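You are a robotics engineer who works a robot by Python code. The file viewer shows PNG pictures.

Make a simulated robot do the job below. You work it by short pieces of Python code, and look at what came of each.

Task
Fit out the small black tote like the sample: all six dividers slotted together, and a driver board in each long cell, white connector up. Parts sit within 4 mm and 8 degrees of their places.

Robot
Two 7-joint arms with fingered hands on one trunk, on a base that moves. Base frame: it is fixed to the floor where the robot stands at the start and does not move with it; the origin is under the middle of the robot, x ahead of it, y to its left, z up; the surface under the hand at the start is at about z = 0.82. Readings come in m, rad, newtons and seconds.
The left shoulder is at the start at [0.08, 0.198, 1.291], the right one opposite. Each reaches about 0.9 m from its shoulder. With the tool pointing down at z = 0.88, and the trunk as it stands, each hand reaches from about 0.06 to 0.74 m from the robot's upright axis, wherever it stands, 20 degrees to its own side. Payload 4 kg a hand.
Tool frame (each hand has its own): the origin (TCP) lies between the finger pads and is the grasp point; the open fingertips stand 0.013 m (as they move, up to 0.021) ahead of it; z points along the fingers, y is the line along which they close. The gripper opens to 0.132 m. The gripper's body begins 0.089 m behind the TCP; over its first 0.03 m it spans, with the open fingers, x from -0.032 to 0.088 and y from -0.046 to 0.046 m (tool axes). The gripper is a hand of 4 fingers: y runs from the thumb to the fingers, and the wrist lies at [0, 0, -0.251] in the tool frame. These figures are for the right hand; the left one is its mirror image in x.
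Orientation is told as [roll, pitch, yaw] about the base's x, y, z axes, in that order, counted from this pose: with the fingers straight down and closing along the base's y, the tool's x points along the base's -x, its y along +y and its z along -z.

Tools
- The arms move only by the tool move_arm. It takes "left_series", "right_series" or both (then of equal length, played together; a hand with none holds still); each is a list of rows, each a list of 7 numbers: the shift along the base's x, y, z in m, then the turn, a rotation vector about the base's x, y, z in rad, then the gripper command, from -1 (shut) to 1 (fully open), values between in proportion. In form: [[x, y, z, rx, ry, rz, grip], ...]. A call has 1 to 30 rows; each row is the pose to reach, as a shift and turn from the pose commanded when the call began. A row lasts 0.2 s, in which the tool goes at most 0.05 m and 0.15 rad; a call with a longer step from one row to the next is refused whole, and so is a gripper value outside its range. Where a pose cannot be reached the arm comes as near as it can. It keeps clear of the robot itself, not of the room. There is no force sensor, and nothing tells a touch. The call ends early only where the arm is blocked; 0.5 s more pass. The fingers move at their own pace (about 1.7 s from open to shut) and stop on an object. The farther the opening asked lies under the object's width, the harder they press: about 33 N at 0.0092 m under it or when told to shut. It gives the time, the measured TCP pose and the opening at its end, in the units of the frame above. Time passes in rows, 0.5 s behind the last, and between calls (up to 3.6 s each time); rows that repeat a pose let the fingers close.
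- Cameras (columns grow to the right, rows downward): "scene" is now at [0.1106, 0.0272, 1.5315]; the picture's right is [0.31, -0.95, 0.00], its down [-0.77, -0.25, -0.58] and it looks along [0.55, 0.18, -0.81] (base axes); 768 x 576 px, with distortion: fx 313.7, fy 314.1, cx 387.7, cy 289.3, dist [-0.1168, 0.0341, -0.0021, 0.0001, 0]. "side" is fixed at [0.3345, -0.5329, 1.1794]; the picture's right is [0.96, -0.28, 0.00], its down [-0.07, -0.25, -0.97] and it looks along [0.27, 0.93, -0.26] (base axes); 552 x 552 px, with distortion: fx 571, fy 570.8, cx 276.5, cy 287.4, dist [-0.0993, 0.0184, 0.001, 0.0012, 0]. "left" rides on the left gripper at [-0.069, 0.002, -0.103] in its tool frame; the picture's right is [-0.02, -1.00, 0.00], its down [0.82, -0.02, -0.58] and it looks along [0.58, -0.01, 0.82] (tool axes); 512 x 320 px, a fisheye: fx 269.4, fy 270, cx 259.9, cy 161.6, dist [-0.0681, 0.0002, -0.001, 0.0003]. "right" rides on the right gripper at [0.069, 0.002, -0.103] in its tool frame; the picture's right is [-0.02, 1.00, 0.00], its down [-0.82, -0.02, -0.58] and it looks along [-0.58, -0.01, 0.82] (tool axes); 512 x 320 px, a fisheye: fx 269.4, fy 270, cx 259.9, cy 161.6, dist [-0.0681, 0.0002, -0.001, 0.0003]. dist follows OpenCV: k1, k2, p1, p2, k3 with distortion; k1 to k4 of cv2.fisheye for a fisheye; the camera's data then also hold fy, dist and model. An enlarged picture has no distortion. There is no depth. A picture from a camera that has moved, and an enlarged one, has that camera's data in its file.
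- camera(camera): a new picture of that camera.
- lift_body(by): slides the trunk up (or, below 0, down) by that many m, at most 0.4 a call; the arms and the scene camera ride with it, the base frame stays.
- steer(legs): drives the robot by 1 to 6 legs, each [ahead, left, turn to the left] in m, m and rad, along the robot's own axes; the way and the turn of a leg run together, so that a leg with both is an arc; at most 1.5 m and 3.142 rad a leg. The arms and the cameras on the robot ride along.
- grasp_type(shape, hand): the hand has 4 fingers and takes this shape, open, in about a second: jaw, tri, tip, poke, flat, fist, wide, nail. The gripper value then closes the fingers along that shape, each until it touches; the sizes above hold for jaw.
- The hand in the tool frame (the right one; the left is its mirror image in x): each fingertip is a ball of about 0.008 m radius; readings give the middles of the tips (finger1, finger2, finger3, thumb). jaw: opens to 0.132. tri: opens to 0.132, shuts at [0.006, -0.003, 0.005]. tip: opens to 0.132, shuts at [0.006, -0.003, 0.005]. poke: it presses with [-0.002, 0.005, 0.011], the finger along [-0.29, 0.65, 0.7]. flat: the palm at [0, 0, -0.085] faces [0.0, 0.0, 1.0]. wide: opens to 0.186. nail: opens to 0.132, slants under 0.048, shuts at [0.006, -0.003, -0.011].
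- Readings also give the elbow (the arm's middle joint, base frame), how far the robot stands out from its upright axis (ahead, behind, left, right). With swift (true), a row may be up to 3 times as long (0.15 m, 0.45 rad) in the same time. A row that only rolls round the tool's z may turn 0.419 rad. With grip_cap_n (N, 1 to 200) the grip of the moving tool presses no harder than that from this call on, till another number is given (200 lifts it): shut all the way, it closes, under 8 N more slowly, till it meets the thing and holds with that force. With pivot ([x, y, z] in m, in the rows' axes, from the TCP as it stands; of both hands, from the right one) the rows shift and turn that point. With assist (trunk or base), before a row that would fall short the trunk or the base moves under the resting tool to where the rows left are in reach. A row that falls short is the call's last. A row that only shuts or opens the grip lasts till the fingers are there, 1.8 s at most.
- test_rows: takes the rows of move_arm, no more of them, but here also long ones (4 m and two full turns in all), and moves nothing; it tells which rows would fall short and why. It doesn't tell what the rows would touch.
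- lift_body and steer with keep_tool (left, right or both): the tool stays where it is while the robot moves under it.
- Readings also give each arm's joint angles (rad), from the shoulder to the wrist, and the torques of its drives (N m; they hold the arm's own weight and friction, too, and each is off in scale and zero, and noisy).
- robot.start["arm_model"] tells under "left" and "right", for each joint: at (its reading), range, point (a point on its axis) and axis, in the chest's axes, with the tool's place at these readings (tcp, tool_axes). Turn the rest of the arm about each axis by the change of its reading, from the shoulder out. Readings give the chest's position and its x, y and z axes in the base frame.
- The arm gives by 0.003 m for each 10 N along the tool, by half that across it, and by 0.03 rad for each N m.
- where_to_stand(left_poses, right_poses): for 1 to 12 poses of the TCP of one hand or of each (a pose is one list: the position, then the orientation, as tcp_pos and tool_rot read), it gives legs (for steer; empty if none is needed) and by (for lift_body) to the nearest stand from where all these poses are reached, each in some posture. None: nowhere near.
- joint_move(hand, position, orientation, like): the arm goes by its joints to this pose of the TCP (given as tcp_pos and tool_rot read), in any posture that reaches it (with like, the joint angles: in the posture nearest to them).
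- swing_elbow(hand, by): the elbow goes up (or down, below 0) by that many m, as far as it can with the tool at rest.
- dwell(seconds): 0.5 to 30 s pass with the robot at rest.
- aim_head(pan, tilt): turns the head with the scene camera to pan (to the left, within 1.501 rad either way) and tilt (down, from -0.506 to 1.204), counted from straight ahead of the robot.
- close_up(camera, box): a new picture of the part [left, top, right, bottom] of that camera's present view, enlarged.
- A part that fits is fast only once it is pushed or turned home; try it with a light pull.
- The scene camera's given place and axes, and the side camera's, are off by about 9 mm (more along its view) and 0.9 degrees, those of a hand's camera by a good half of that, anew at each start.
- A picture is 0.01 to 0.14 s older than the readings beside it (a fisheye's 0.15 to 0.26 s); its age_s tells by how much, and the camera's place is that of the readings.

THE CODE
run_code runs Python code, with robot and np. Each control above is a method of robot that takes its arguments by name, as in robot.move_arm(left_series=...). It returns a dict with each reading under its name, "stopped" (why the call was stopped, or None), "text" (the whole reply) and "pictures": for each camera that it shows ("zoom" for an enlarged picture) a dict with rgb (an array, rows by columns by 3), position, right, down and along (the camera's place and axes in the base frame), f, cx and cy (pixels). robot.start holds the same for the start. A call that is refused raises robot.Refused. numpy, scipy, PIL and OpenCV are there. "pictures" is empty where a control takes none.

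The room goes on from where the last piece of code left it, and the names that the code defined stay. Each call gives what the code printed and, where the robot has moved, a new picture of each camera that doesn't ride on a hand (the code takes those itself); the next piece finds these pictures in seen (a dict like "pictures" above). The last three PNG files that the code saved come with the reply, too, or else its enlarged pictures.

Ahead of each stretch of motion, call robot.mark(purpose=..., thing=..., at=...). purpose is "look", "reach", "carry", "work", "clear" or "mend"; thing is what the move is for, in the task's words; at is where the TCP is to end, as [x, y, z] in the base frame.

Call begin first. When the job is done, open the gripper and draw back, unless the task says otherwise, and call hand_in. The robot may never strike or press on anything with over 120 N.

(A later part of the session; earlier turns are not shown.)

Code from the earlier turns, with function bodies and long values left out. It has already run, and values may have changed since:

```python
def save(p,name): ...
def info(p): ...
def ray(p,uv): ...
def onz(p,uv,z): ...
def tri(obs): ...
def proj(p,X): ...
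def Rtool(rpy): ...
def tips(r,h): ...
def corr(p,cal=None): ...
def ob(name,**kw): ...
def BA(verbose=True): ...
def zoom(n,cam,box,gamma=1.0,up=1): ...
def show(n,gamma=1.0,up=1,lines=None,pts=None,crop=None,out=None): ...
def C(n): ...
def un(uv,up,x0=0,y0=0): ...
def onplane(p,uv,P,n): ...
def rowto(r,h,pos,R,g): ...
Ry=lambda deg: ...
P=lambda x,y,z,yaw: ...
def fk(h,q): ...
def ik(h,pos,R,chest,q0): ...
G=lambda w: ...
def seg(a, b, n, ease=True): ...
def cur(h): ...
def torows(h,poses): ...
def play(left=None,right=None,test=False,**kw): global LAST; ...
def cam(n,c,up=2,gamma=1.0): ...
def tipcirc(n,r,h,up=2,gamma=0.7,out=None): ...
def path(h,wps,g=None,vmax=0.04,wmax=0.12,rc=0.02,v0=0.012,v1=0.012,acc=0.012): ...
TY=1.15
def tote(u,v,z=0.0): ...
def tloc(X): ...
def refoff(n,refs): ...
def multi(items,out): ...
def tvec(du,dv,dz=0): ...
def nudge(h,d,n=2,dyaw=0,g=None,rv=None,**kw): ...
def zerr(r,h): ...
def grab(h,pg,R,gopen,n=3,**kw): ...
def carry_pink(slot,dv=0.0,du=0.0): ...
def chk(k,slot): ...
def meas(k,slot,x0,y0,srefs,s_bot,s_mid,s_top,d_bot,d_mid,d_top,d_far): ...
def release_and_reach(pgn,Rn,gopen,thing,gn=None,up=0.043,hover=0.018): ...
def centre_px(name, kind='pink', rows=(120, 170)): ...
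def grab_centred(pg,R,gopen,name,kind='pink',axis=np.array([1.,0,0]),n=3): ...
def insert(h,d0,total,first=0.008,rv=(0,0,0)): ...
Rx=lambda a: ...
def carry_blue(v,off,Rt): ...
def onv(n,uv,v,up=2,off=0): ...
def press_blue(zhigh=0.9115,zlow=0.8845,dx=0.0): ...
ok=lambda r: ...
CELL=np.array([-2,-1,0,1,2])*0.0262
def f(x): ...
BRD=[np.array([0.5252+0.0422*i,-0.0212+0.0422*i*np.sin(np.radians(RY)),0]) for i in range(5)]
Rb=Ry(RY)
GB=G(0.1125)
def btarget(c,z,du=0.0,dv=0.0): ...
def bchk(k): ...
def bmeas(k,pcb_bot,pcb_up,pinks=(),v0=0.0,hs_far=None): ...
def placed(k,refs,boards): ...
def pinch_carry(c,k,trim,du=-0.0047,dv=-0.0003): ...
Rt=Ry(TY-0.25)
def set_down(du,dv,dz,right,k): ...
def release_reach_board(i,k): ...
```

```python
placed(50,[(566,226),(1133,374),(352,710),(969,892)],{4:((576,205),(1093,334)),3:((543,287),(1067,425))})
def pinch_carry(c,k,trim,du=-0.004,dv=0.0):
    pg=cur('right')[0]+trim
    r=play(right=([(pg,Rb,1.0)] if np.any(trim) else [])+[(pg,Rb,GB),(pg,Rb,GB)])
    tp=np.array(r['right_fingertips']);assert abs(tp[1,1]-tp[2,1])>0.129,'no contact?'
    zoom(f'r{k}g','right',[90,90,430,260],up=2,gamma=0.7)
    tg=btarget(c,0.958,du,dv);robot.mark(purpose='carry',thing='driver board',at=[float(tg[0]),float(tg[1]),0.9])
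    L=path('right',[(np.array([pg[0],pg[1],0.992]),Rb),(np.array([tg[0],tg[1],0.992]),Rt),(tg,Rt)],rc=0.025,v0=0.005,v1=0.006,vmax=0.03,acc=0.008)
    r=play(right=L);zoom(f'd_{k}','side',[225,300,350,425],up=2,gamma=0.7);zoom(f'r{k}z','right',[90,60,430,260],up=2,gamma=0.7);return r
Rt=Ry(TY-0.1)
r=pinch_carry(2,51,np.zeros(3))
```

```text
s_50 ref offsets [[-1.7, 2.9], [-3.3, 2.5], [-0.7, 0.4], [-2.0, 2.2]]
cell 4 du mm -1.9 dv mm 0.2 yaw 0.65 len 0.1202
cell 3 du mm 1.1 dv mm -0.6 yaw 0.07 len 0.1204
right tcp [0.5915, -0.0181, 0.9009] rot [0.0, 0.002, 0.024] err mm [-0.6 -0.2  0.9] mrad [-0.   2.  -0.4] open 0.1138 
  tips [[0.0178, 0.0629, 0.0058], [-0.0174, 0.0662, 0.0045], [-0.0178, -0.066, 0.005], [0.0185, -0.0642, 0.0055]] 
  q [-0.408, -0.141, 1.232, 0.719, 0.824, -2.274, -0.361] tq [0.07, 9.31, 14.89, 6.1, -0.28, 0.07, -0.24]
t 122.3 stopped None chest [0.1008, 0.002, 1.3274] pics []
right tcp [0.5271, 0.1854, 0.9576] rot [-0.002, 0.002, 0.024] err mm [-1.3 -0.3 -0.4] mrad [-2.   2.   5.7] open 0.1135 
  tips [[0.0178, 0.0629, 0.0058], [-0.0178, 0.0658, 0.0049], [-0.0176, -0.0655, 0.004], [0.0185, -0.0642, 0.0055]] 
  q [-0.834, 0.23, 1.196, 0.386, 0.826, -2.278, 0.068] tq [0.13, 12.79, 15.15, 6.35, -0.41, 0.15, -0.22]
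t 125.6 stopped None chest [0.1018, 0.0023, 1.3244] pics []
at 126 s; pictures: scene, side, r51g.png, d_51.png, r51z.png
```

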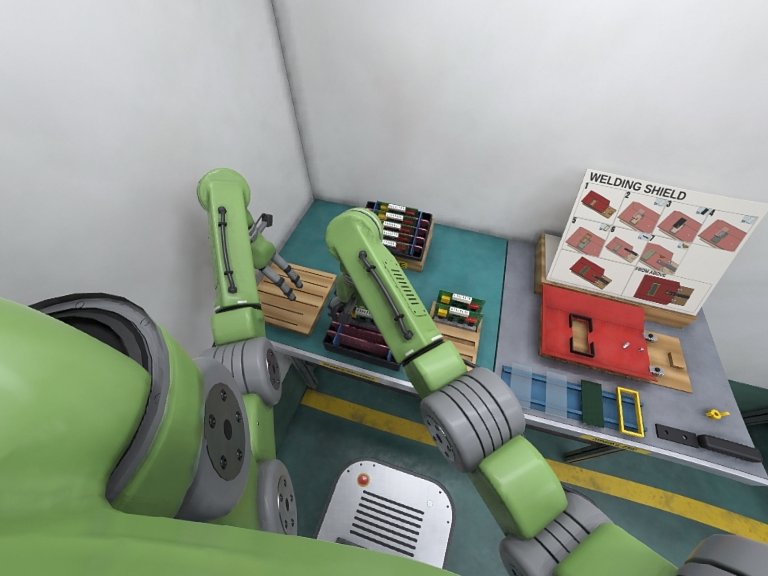

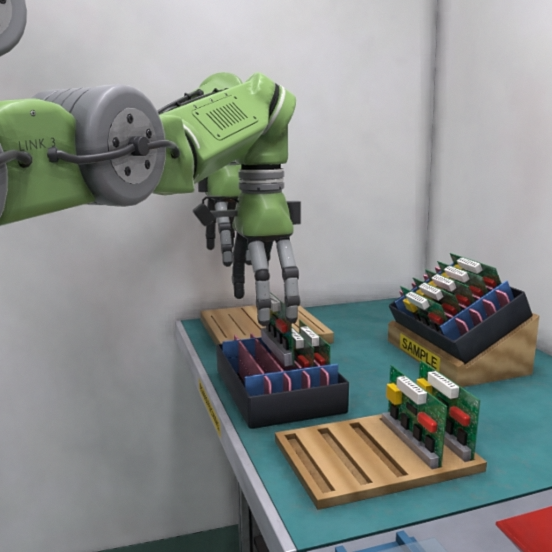

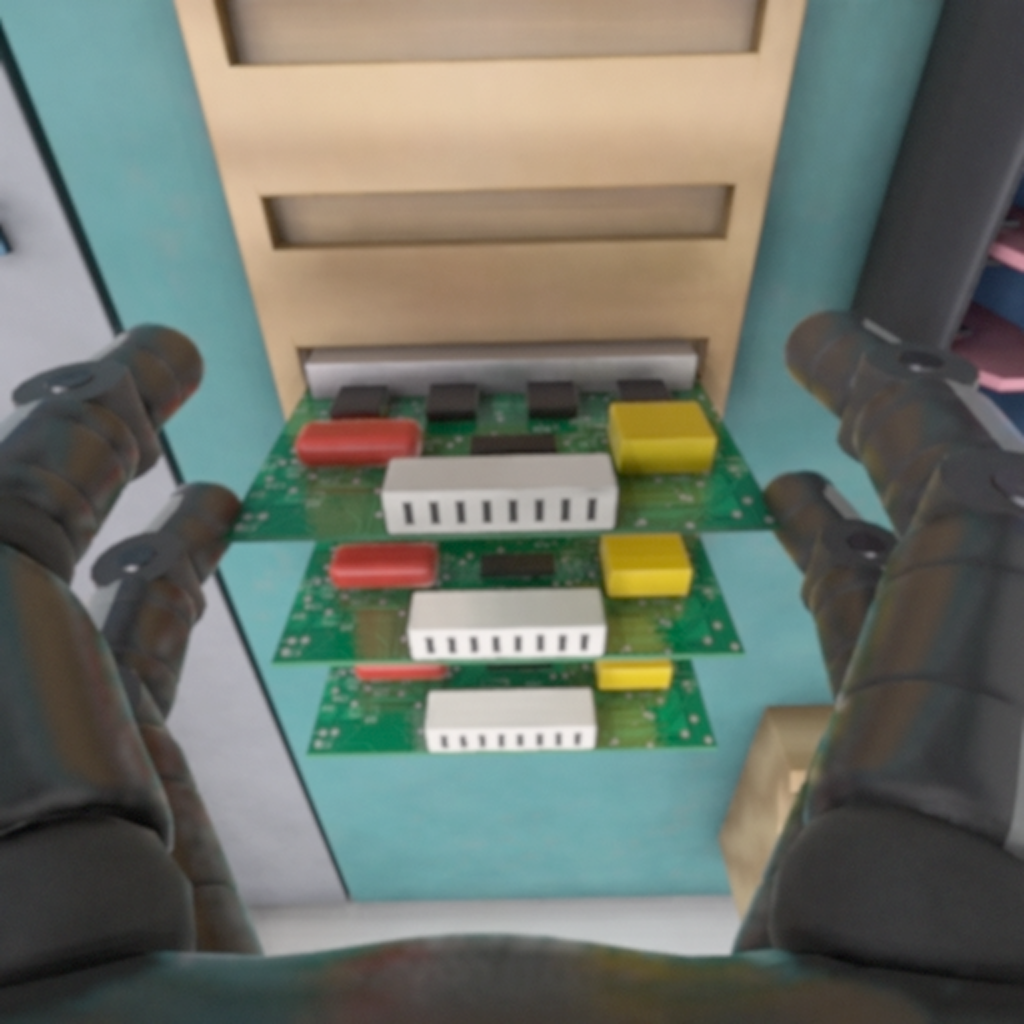

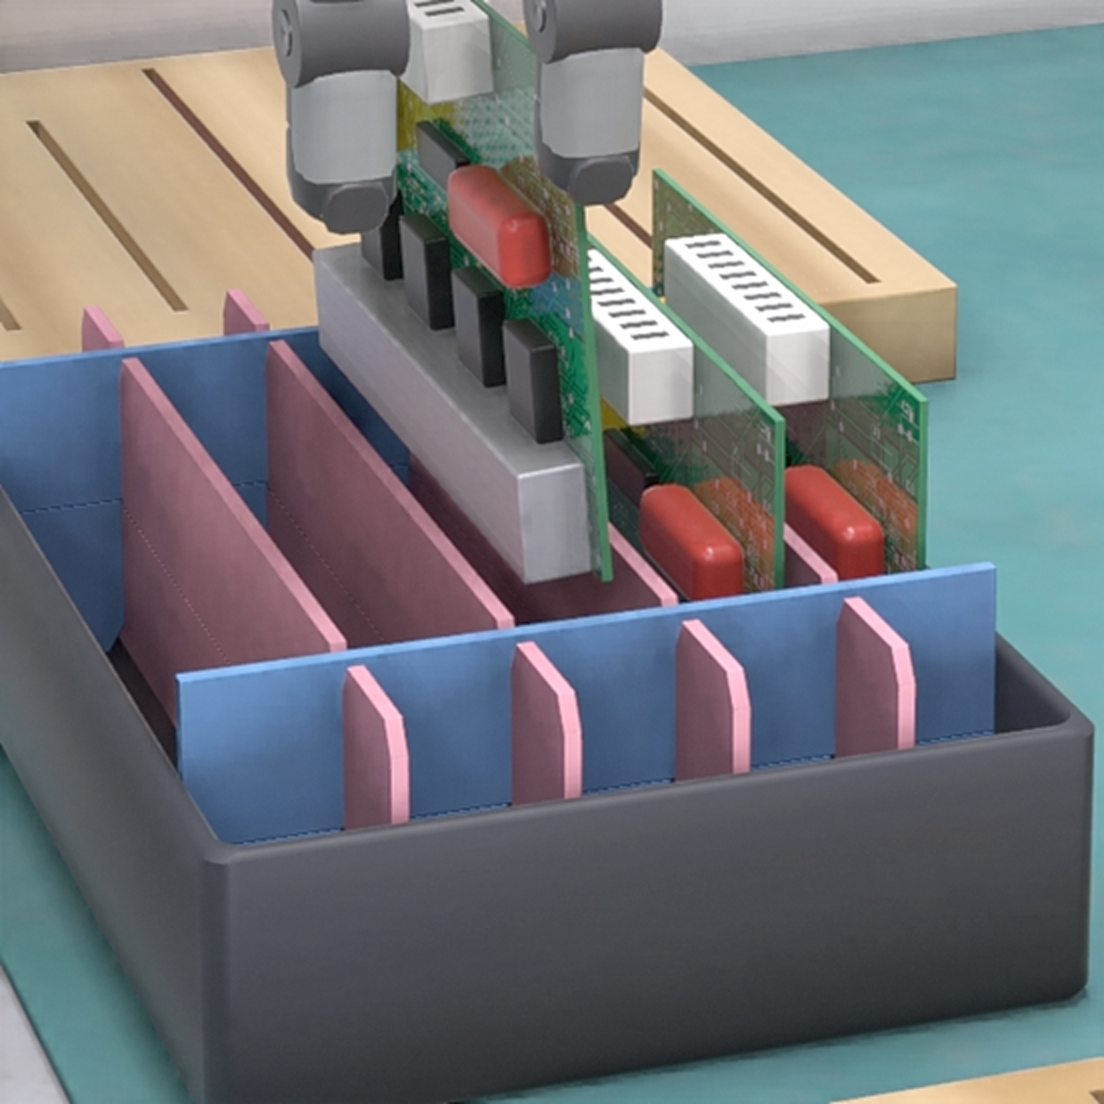

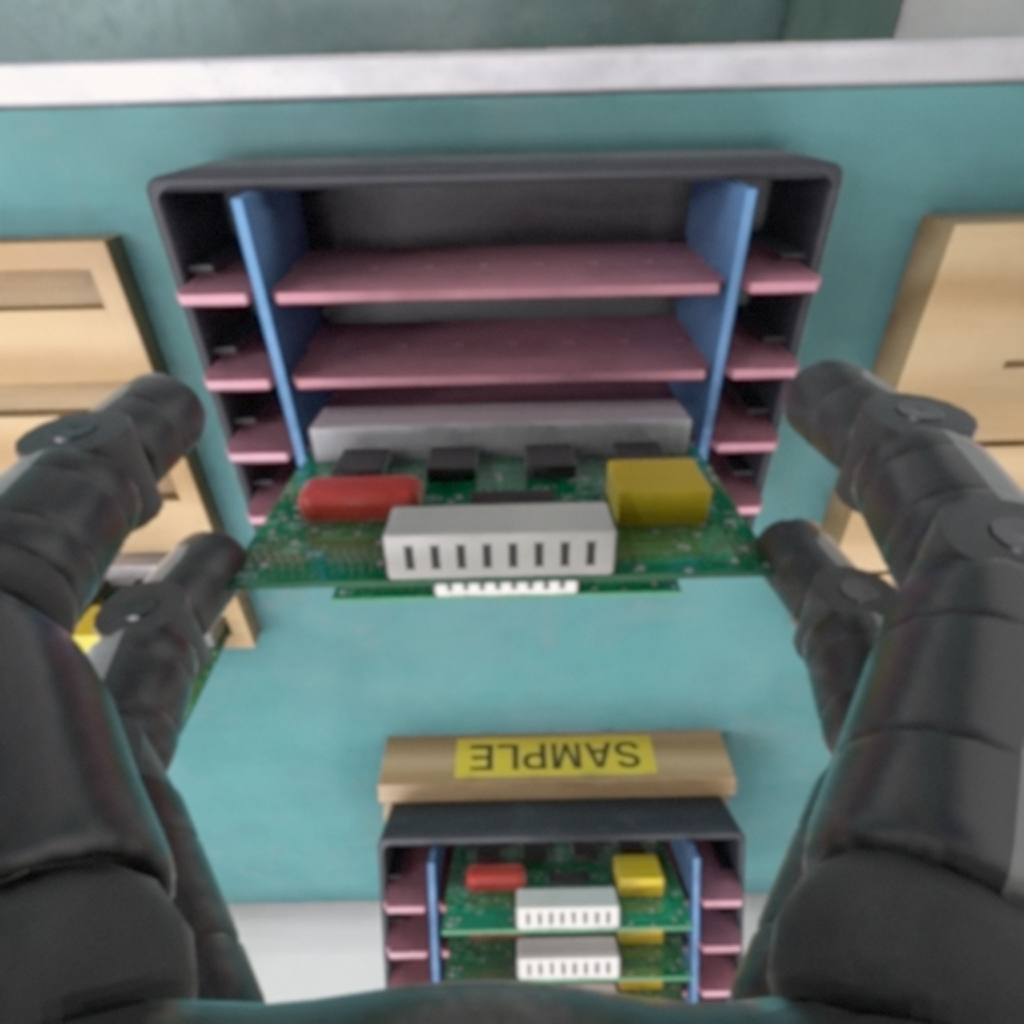

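```python
import inspect
print(CELL, BRD)
print(bmeas(51,(606,580),(581,225),hs_far=(321,338)))
```

```text
[-0.0524 -0.0262  0.      0.0262  0.0524] [array([ 0.5252, -0.0212,  0.    ]), array([ 0.5674, -0.0202,  0.    ]), array([ 0.6096, -0.0191,  0.    ]), array([ 0.6518, -0.0181,  0.    ]), array([ 0.694 , -0.0171,  0.    ])]
pcb bottom [ 0.0039 -0.0603  0.8812] upper [-0.0001 -0.0603  0.9385] lean deg 4.008250200392452
heat sink far front bottom [-0.0076  0.056   0.8811]
pinks []
None
at 126 s; pictures: none, as the robot has not moved
```

```python
r=set_down(0.0010,0.0003,-0.0572,0.0048,52)
print(r['text'][:900])
```

```text
right tcp [0.531, 0.1854, 0.9002] rot [0.0, 0.002, 0.024] err mm [-3.2 -0.8  0.4] mrad [-0.   2.   5.7] open 0.1138 
  tips [[0.0178, 0.0629, 0.0058], [-0.0179, 0.0672, 0.0044], [-0.0183, -0.0653, 0.0052], [0.0185, -0.0642, 0.0055]] 
  q [-0.826, 0.236, 1.04, 0.433, 0.723, -2.108, -0.045] tq [-0.39, 11.2, 14.05, 5.78, -0.3, 0.0, -0.24]
t 128.5 stopped None chest [0.1017, 0.0024, 1.3244] pics []
t: 128.5
left_tcp_pos: [0.5279, 0.4297, 0.9821]
left_tool_rot: [0.001, -0.001, 0.014]
left_opening: 0.1318
left_shape: jaw
left_fingertips: [[-0.018, 0.0734, 0.0052], [0.0179, 0.0745, 0.0046], [0.0176, -0.0749, 0.0056], [-0.0182, -0.0737, 0.0044]]
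left_joint angles: [0.581, -0.297, 1.552, 0.726, 1.075, -2.615, 2.079]
left_joint torques: [0.48, 9.51, 13.42, 5.98, 0.09, 0.02, 0.0]
left_elbow: [0.2813, 0.2644, 1.1446]
right_tcp_pos: [0.531, 0.1854, 0.9002]
right_tool_rot: [0.0, 0.002, 0.024]
right_opening: 0.1138
right_shape: jaw
right_fingertips: [[0.0178, 0.0629, 0.0058], [-0.0179, 0.0672, 0.0044], [-0.0183, -0.0653, 0.0052], [0.0185, -0.0642, 0.0055]]
right_joint angles: [-0.826, 0.236, 1.04, 0.433, 0.723, -2.108, -0.045]
right_joint torques: [-0.39, 11.2, 14.05, 5.78, -0.3, 0.0, -0.24]
right_elbow: [0.3232, -0.0413, 1.1463]
right joints allow a turn about the tool's z of: [3.142, -3.142
at 129 s; pictures: scene, side, r52z.png, d_52.png
```

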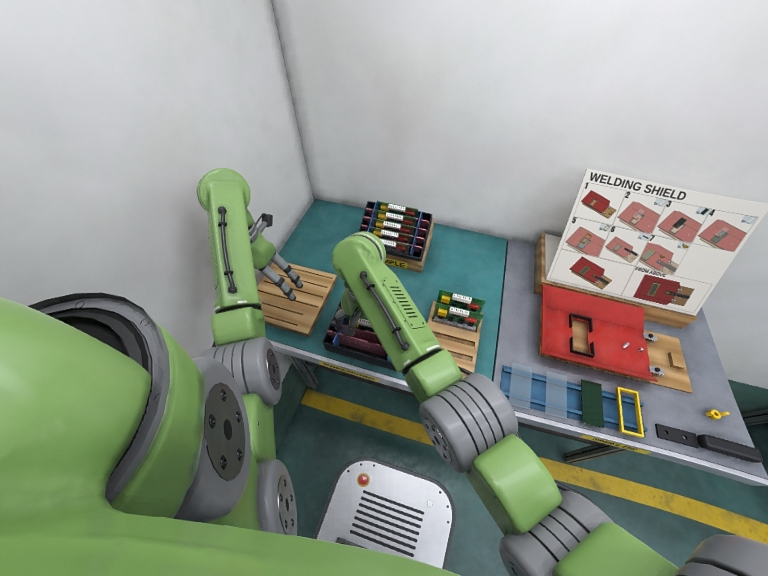

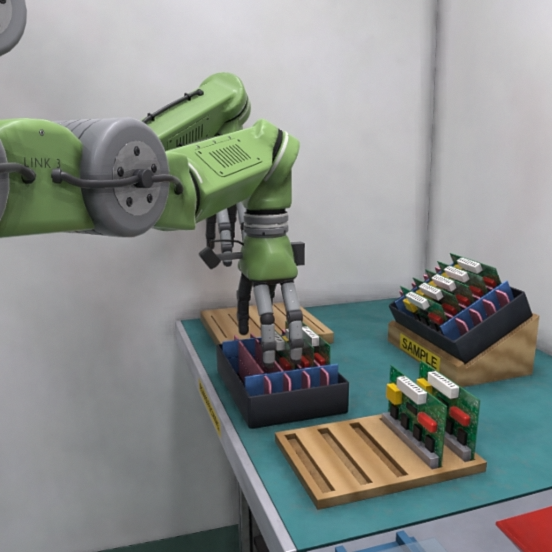

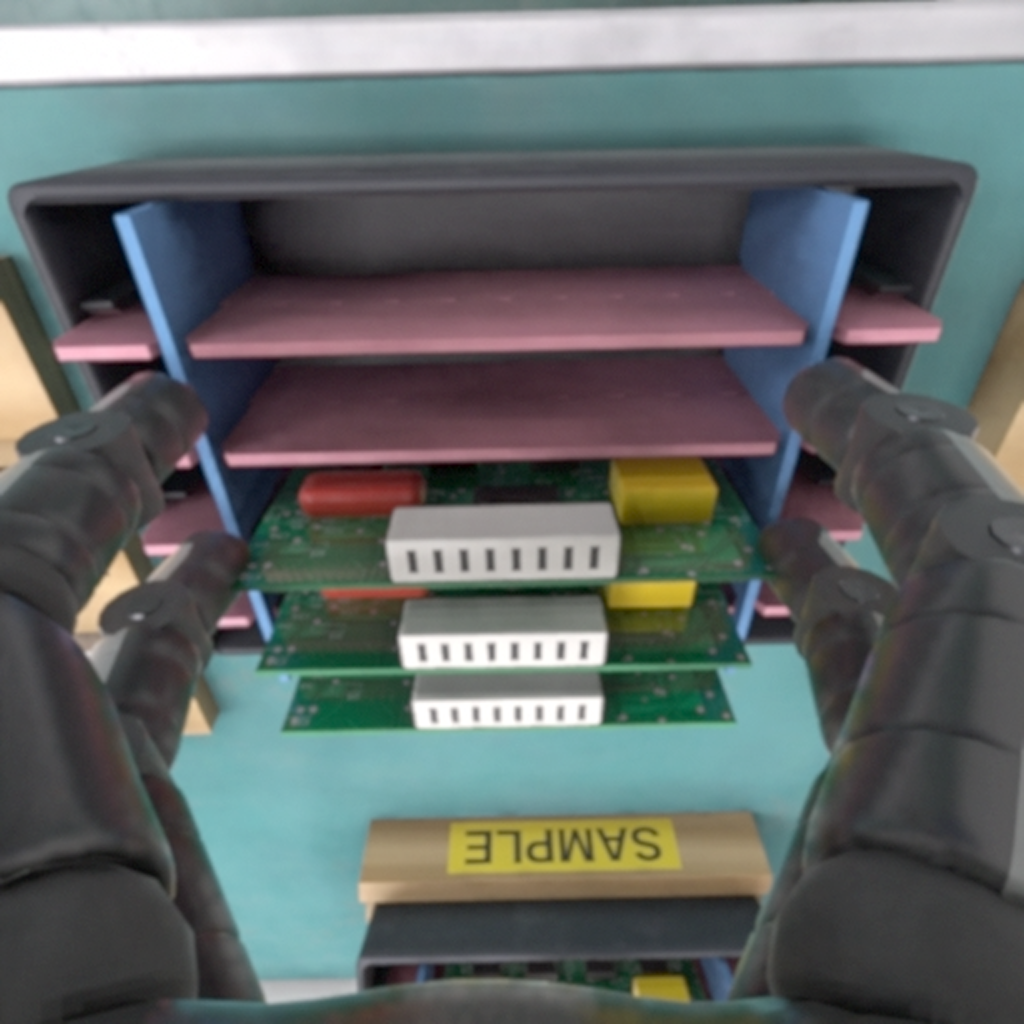

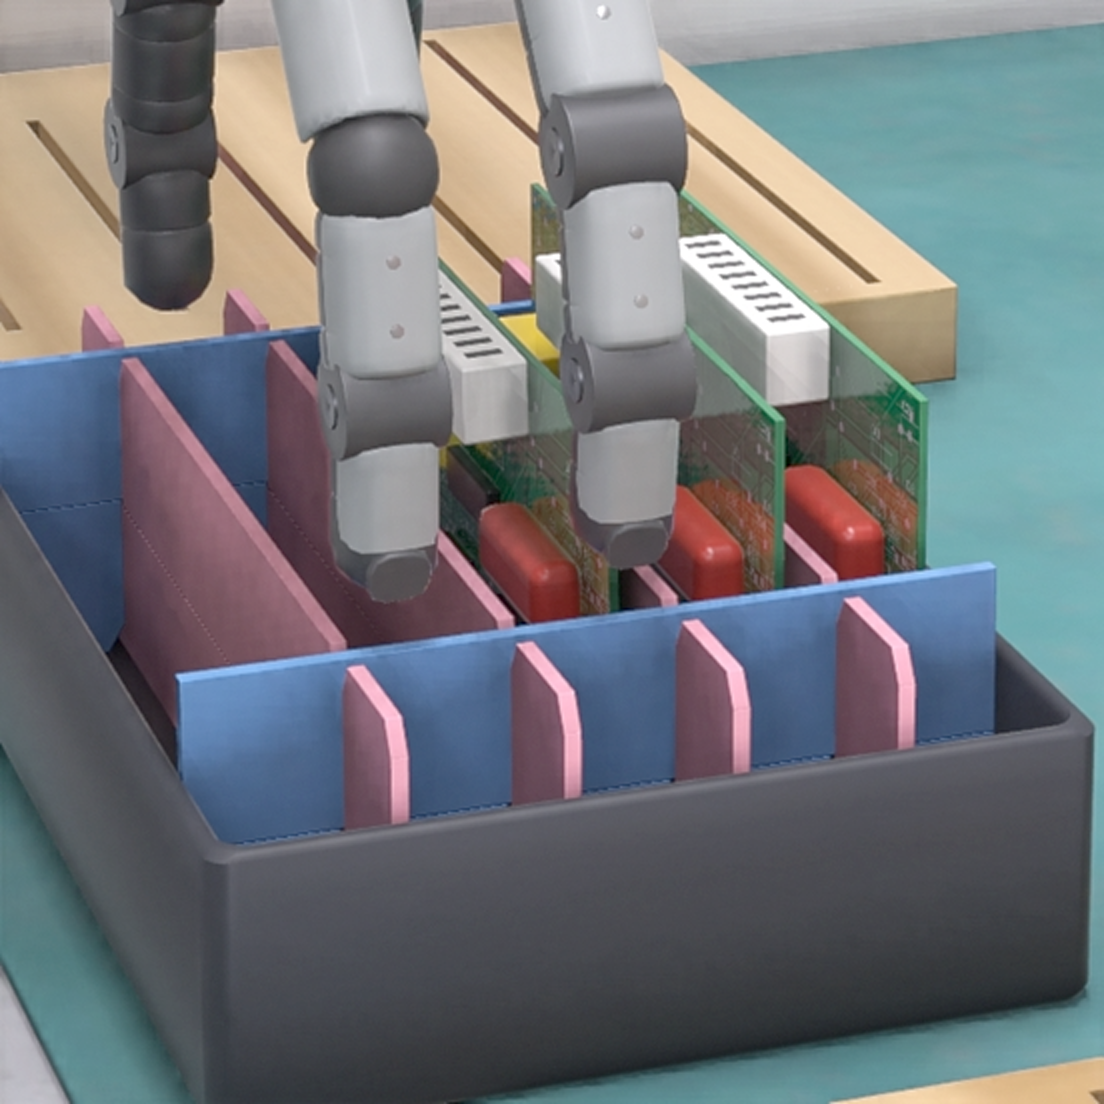

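```python
print(onv('d_52',(613,600),-0.0603), onv('d_52',(780,430),-0.0603), onv('d_52',(925,410),-0.0603))
r=release_reach_board(3,53)
```

```text
[ 0.005  -0.0603  0.8778] [ 0.032  -0.0603  0.9021] [ 0.0558 -0.0603  0.9024]
right tcp [0.5308, 0.1853, 0.8997] rot [-0.002, 0.002, 0.024] err mm [-3.4 -0.9 -0.1] mrad [-2.   2.   5.7] open 0.1316 
  tips [[0.0189, 0.0735, 0.0057], [-0.0179, 0.0689, 0.0063], [-0.0185, -0.0694, 0.0079], [0.0183, -0.0749, 0.005]] 
  q [-0.826, 0.236, 1.04, 0.433, 0.721, -2.11, -0.045] tq [0.21, 12.19, 14.42, 5.86, -0.26, 0.02, -0.25]
t 130.0 stopped None chest [0.1017, 0.0025, 1.3243] pics []
right tcp [0.6318, -0.0152, 0.9009] rot [-0.002, 0.002, 0.024] err mm [-2.5  1.7  0.9] mrad [-2.   2.  -0.4] open 0.1321 
  tips [[0.0189, 0.0735, 0.0057], [-0.0178, 0.0733, 0.0057], [-0.0179, -0.0747, 0.0054], [0.0183, -0.0749, 0.005]] 
  q [-0.379, 0.058, 1.14, 0.572, 0.782, -2.208, -0.433] tq [0.12, 10.85, 14.45, 5.94, -0.36, 0.02, -0.11]
t 132.9 stopped None chest [0.1012, 0.0005, 1.3242] pics []
[[ 0.6111  0.0578  0.8951]
 [ 0.6478  0.0585  0.895 ]
 [ 0.6515 -0.0895  0.8956]
 [ 0.6153 -0.0905  0.8961]]
at 133 s; pictures: scene, side, s_53.png, r53z.png, d_53.png
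```

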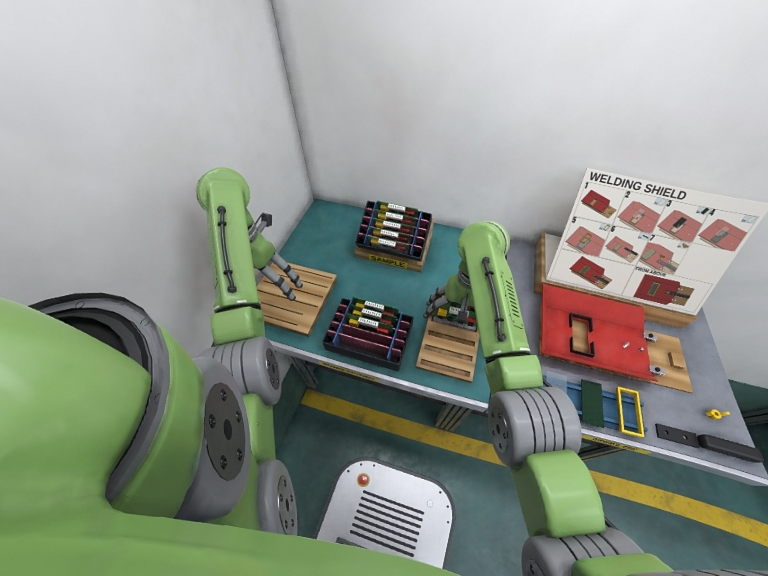

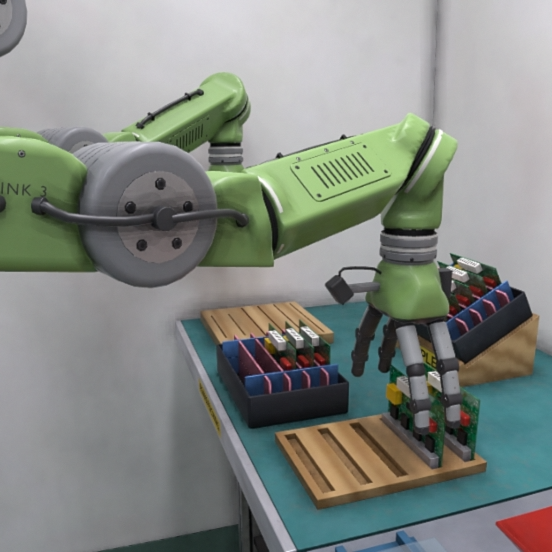

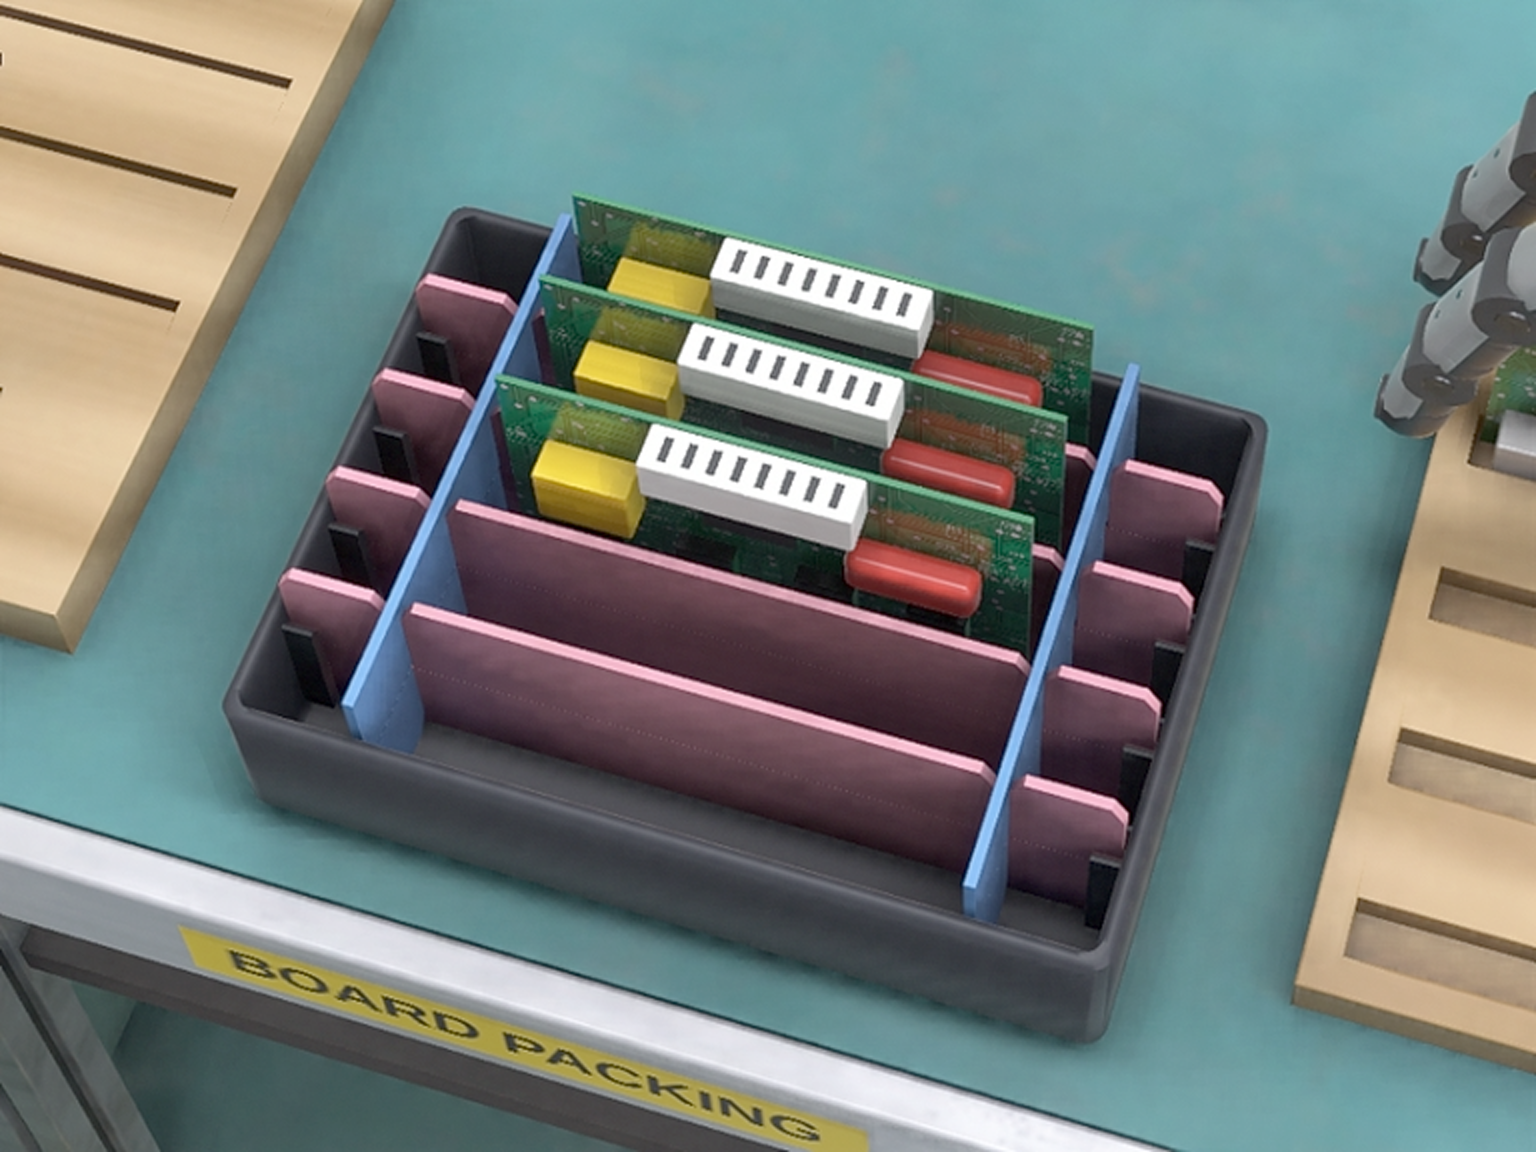

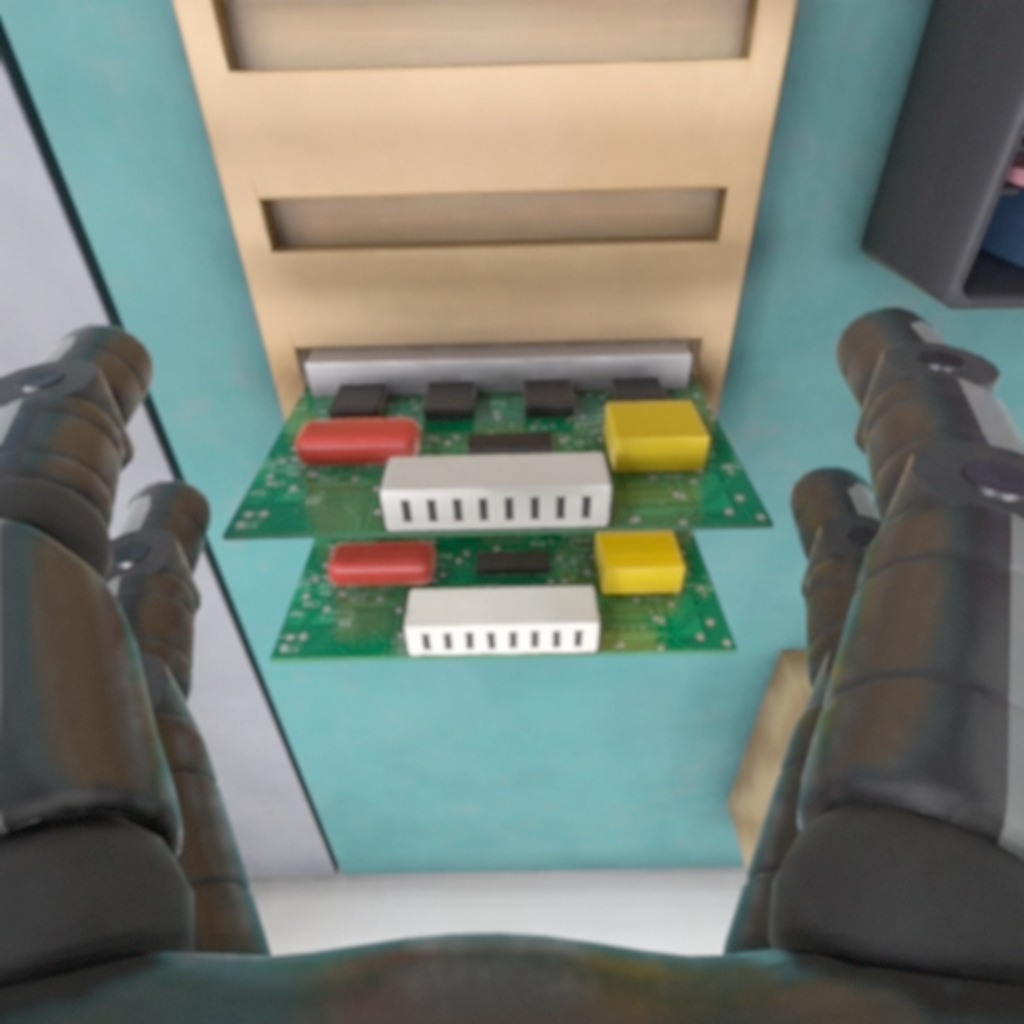

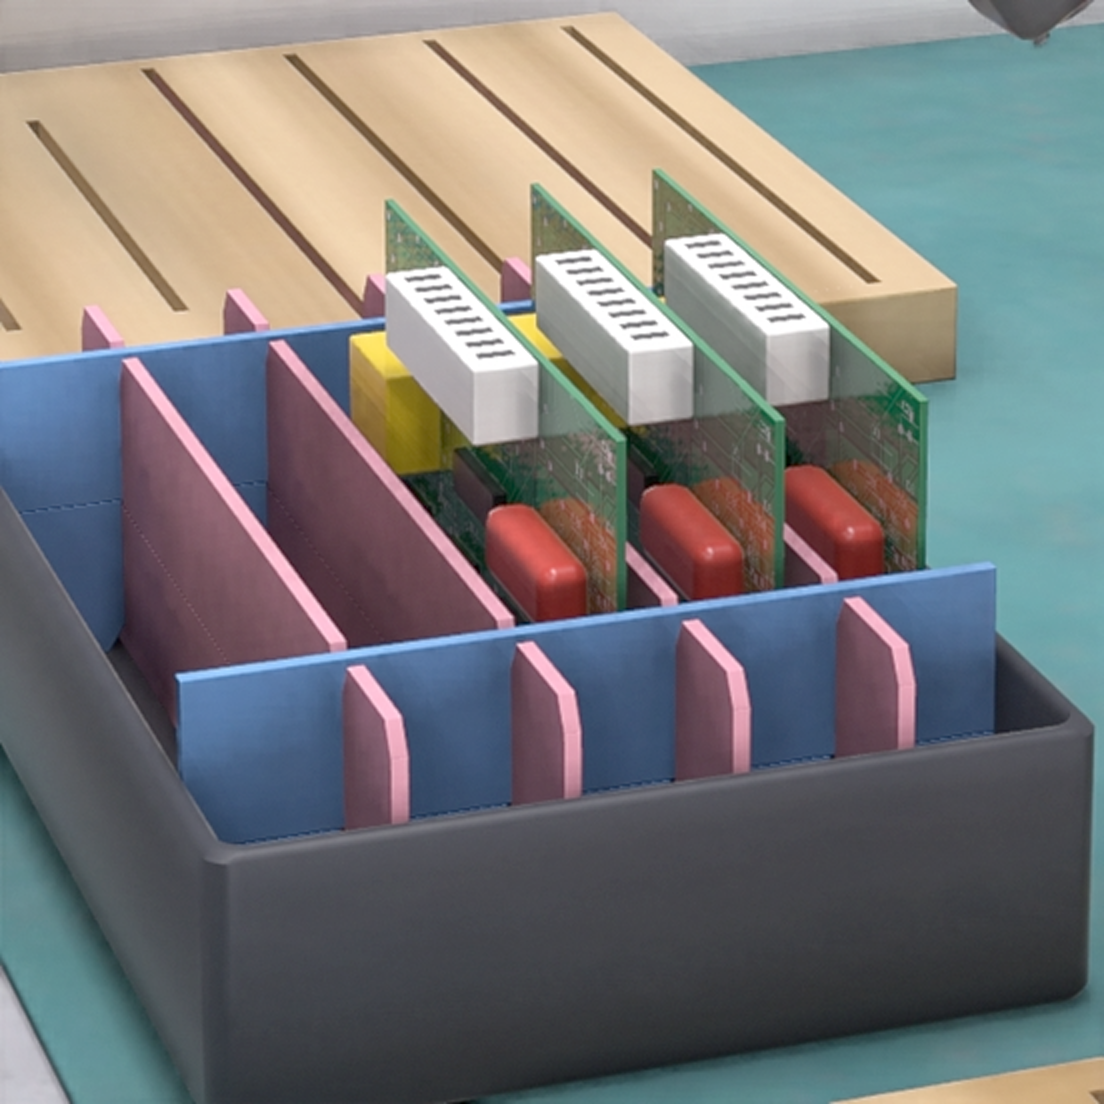

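```python
placed(53,[(566,216),(1133,366),(350,706),(969,884)],{4:((574,196),(1093,327)),3:((541,278),(1066,417)),2:((498,377),(1033,519))})
c=C('r53z')
for uv in [(224,538),(773,526),(230,533),(780,519)]:
    print(uv,onz(c,un(uv,2),0.9045))
print(cur('right'))
import glob;print(sorted(glob.glob('r4*z.png')+glob.glob('r5*.png')+glob.glob('r4*g.png')))
```

```text
s_53 ref offsets [[-1.0, 2.2], [-3.7, 2.5], [-0.5, 2.0], [-2.1, 1.5]]
cell 4 du mm -2.1 dv mm 0.3 yaw 0.45 len 0.1203
cell 3 du mm 1.1 dv mm -0.3 yaw -0.03 len 0.1202
cell 2 du mm 1.1 dv mm -0.5 yaw 0.24 len 0.1202
(224, 538) [ 0.6522 -0.0754  0.9045]
(773, 526) [0.6492 0.043  0.9045]
(230, 533) [ 0.6508 -0.0737  0.9045]
(780, 519) [0.6472 0.0441 0.9045]
(array([ 0.6343, -0.0169,  0.9   ]), array([[-0.9997, -0.0244,  0.    ],
       [-0.0244,  0.9997,  0.    ],
       [-0.    ,  0.    , -1.    ]]), 1.0)
['r41z.png', 'r42z.png', 'r43z.png', 'r45z.png', 'r46z.png', 'r47z.png', 'r48g.png', 'r48z.png', 'r49z.png', 'r4z.png', 'r50z.png', 'r51g.png', 'r51z.png', 'r52z.png', 'r53z.png', 'r5z.png']
at 133 s; pictures: none, as the robot has not moved
```

```python
r=pinch_carry(1,54,np.array([0.0016,-0.0011,0.0]),du=-0.003,dv=0.0003)
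```

```text
right tcp [0.633, -0.0172, 0.9008] rot [-0.002, 0.002, 0.024] err mm [-2.9  0.8  0.8] mrad [-2.   2.  -0.4] open 0.1077 
  tips [[0.0174, 0.0635, 0.0063], [-0.0183, 0.0654, 0.004], [-0.0182, -0.0662, 0.004], [0.0184, -0.0645, 0.0049]] 
  q [-0.375, 0.059, 1.138, 0.572, 0.782, -2.208, -0.436] tq [0.11, 11.56, 15.08, 5.77, -0.29, 0.03, -0.22]
t 134.7 stopped None chest [0.1013, 0.0005, 1.3242] pics []
right tcp [0.5001, 0.1861, 0.9576] rot [-0.002, 0.002, 0.024] err mm [-3.1  0.6 -0.4] mrad [-2.   2.   5.7] open 0.1132 
  tips [[0.0174, 0.0635, 0.0063], [-0.0184, 0.0652, 0.0053], [-0.0173, -0.0659, 0.0055], [0.0184, -0.0645, 0.0049]] 
  q [-0.873, 0.131, 1.314, 0.37, 0.829, -2.283, 0.108] tq [-0.74, 12.66, 15.08, 6.27, -0.31, 0.14, -0.25]
t 138.2 stopped None chest [0.1013, 0.0018, 1.3233] pics []
at 138 s; pictures: scene, side, r54g.png, d_54.png, r54z.png
```

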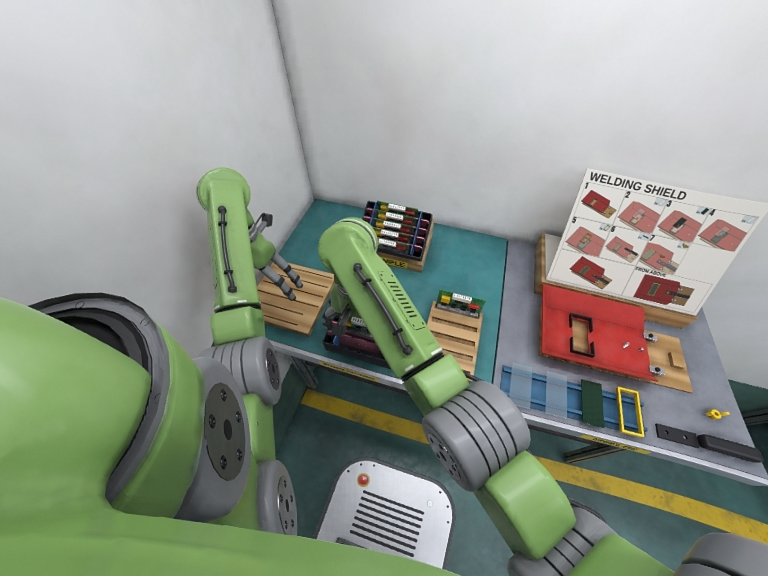

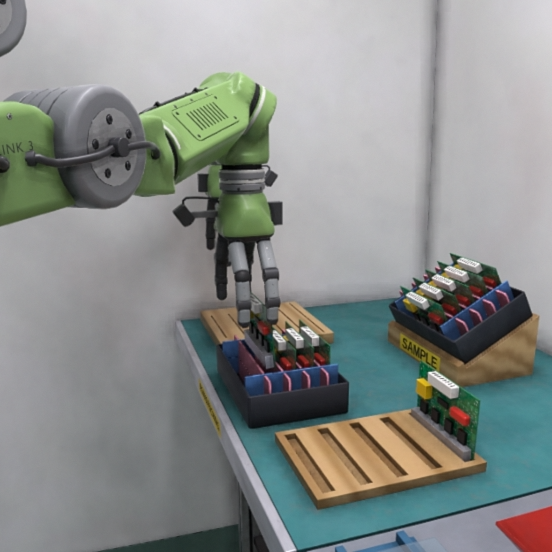

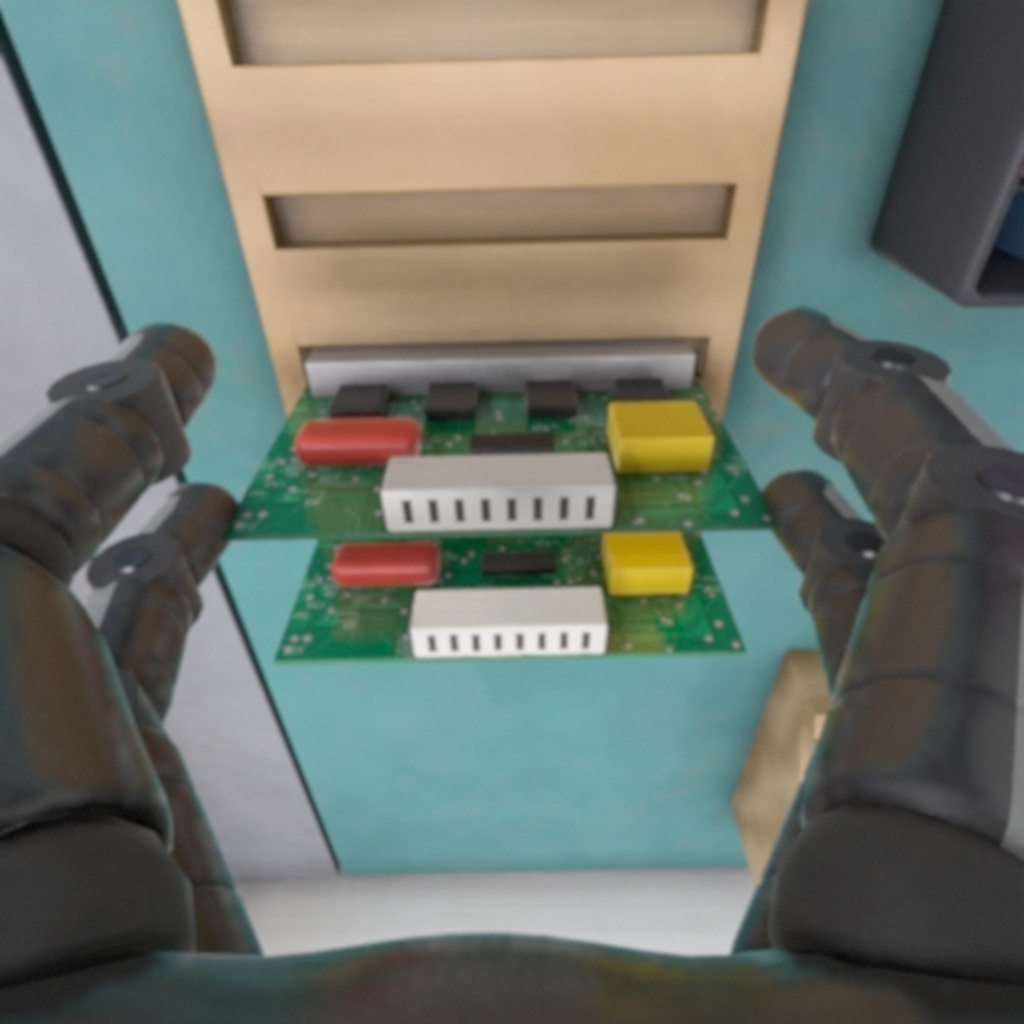

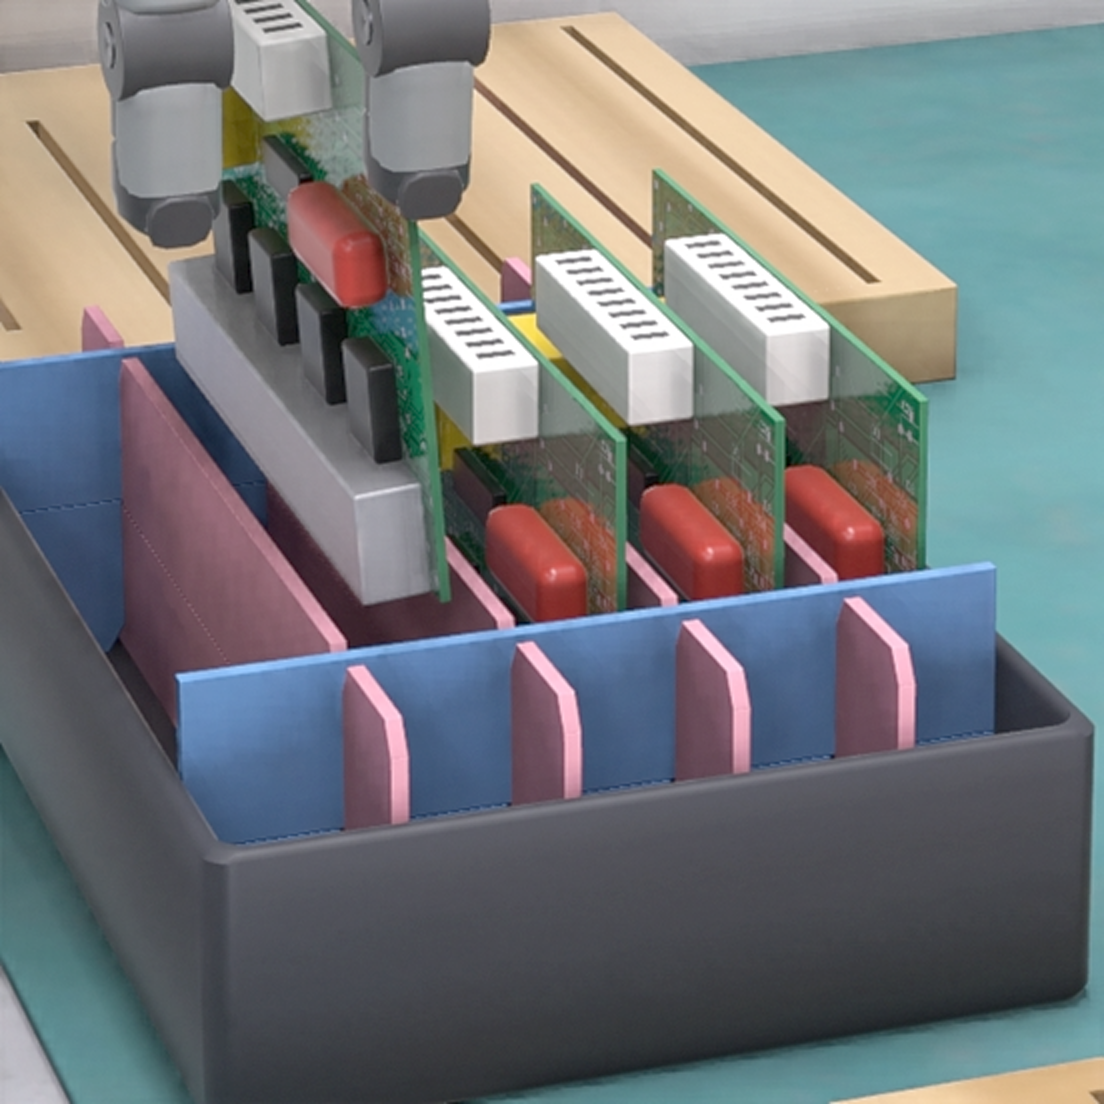

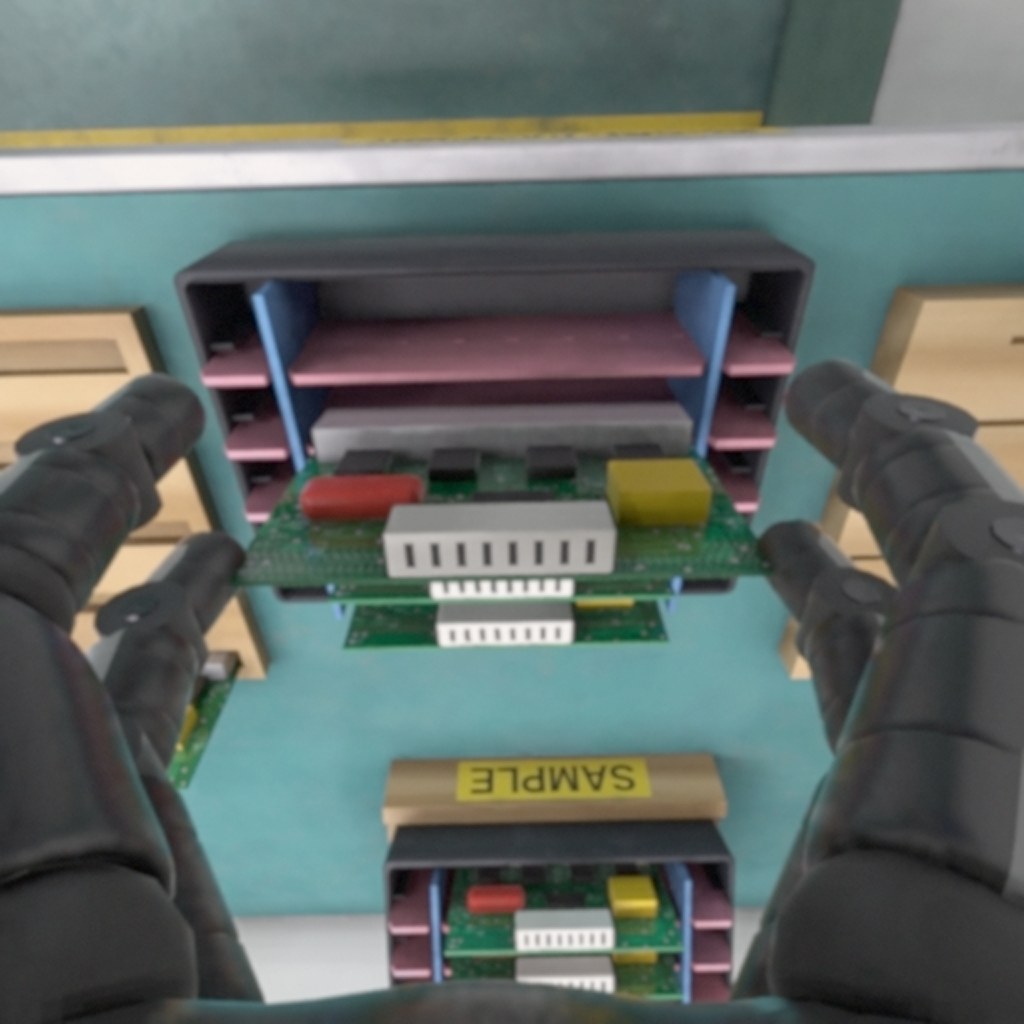

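```python
bmeas(54,(445,600),(413,230),hs_far=(177,358)); print('target',CELL[1]+0.0053)
```

```text
pcb bottom [-0.0217 -0.0603  0.8814] upper [-0.0262 -0.0603  0.9406] lean deg 4.345942016919885
heat sink far front bottom [-0.0332  0.056   0.8805]
pinks []
target -0.020900000000000002
at 138 s; pictures: none, as the robot has not moved
```

```python
r=set_down(0.0,0.0,-0.0572,0.0048,55)
```

```text
right tcp [0.5065, 0.1852, 0.9017] rot [-0.003, -0.002, 0.025] err mm [-1.5 -0.4  1.9] mrad [-3.  -2.1  6.7] open 0.1138 
  tips [[0.0174, 0.0635, 0.0063], [-0.0178, 0.0664, 0.0058], [-0.0181, -0.0655, 0.0049], [0.0184, -0.0645, 0.0049]] 
  q [-0.862, 0.134, 1.155, 0.421, 0.724, -2.115, -0.007] tq [0.46, 9.79, 13.22, 4.83, -0.19, 0.04, -0.27]
t 141.1 stopped None chest [0.1009, 0.0018, 1.3233] pics []
at 141 s; pictures: scene, side, r55z.png, d_55.png
```

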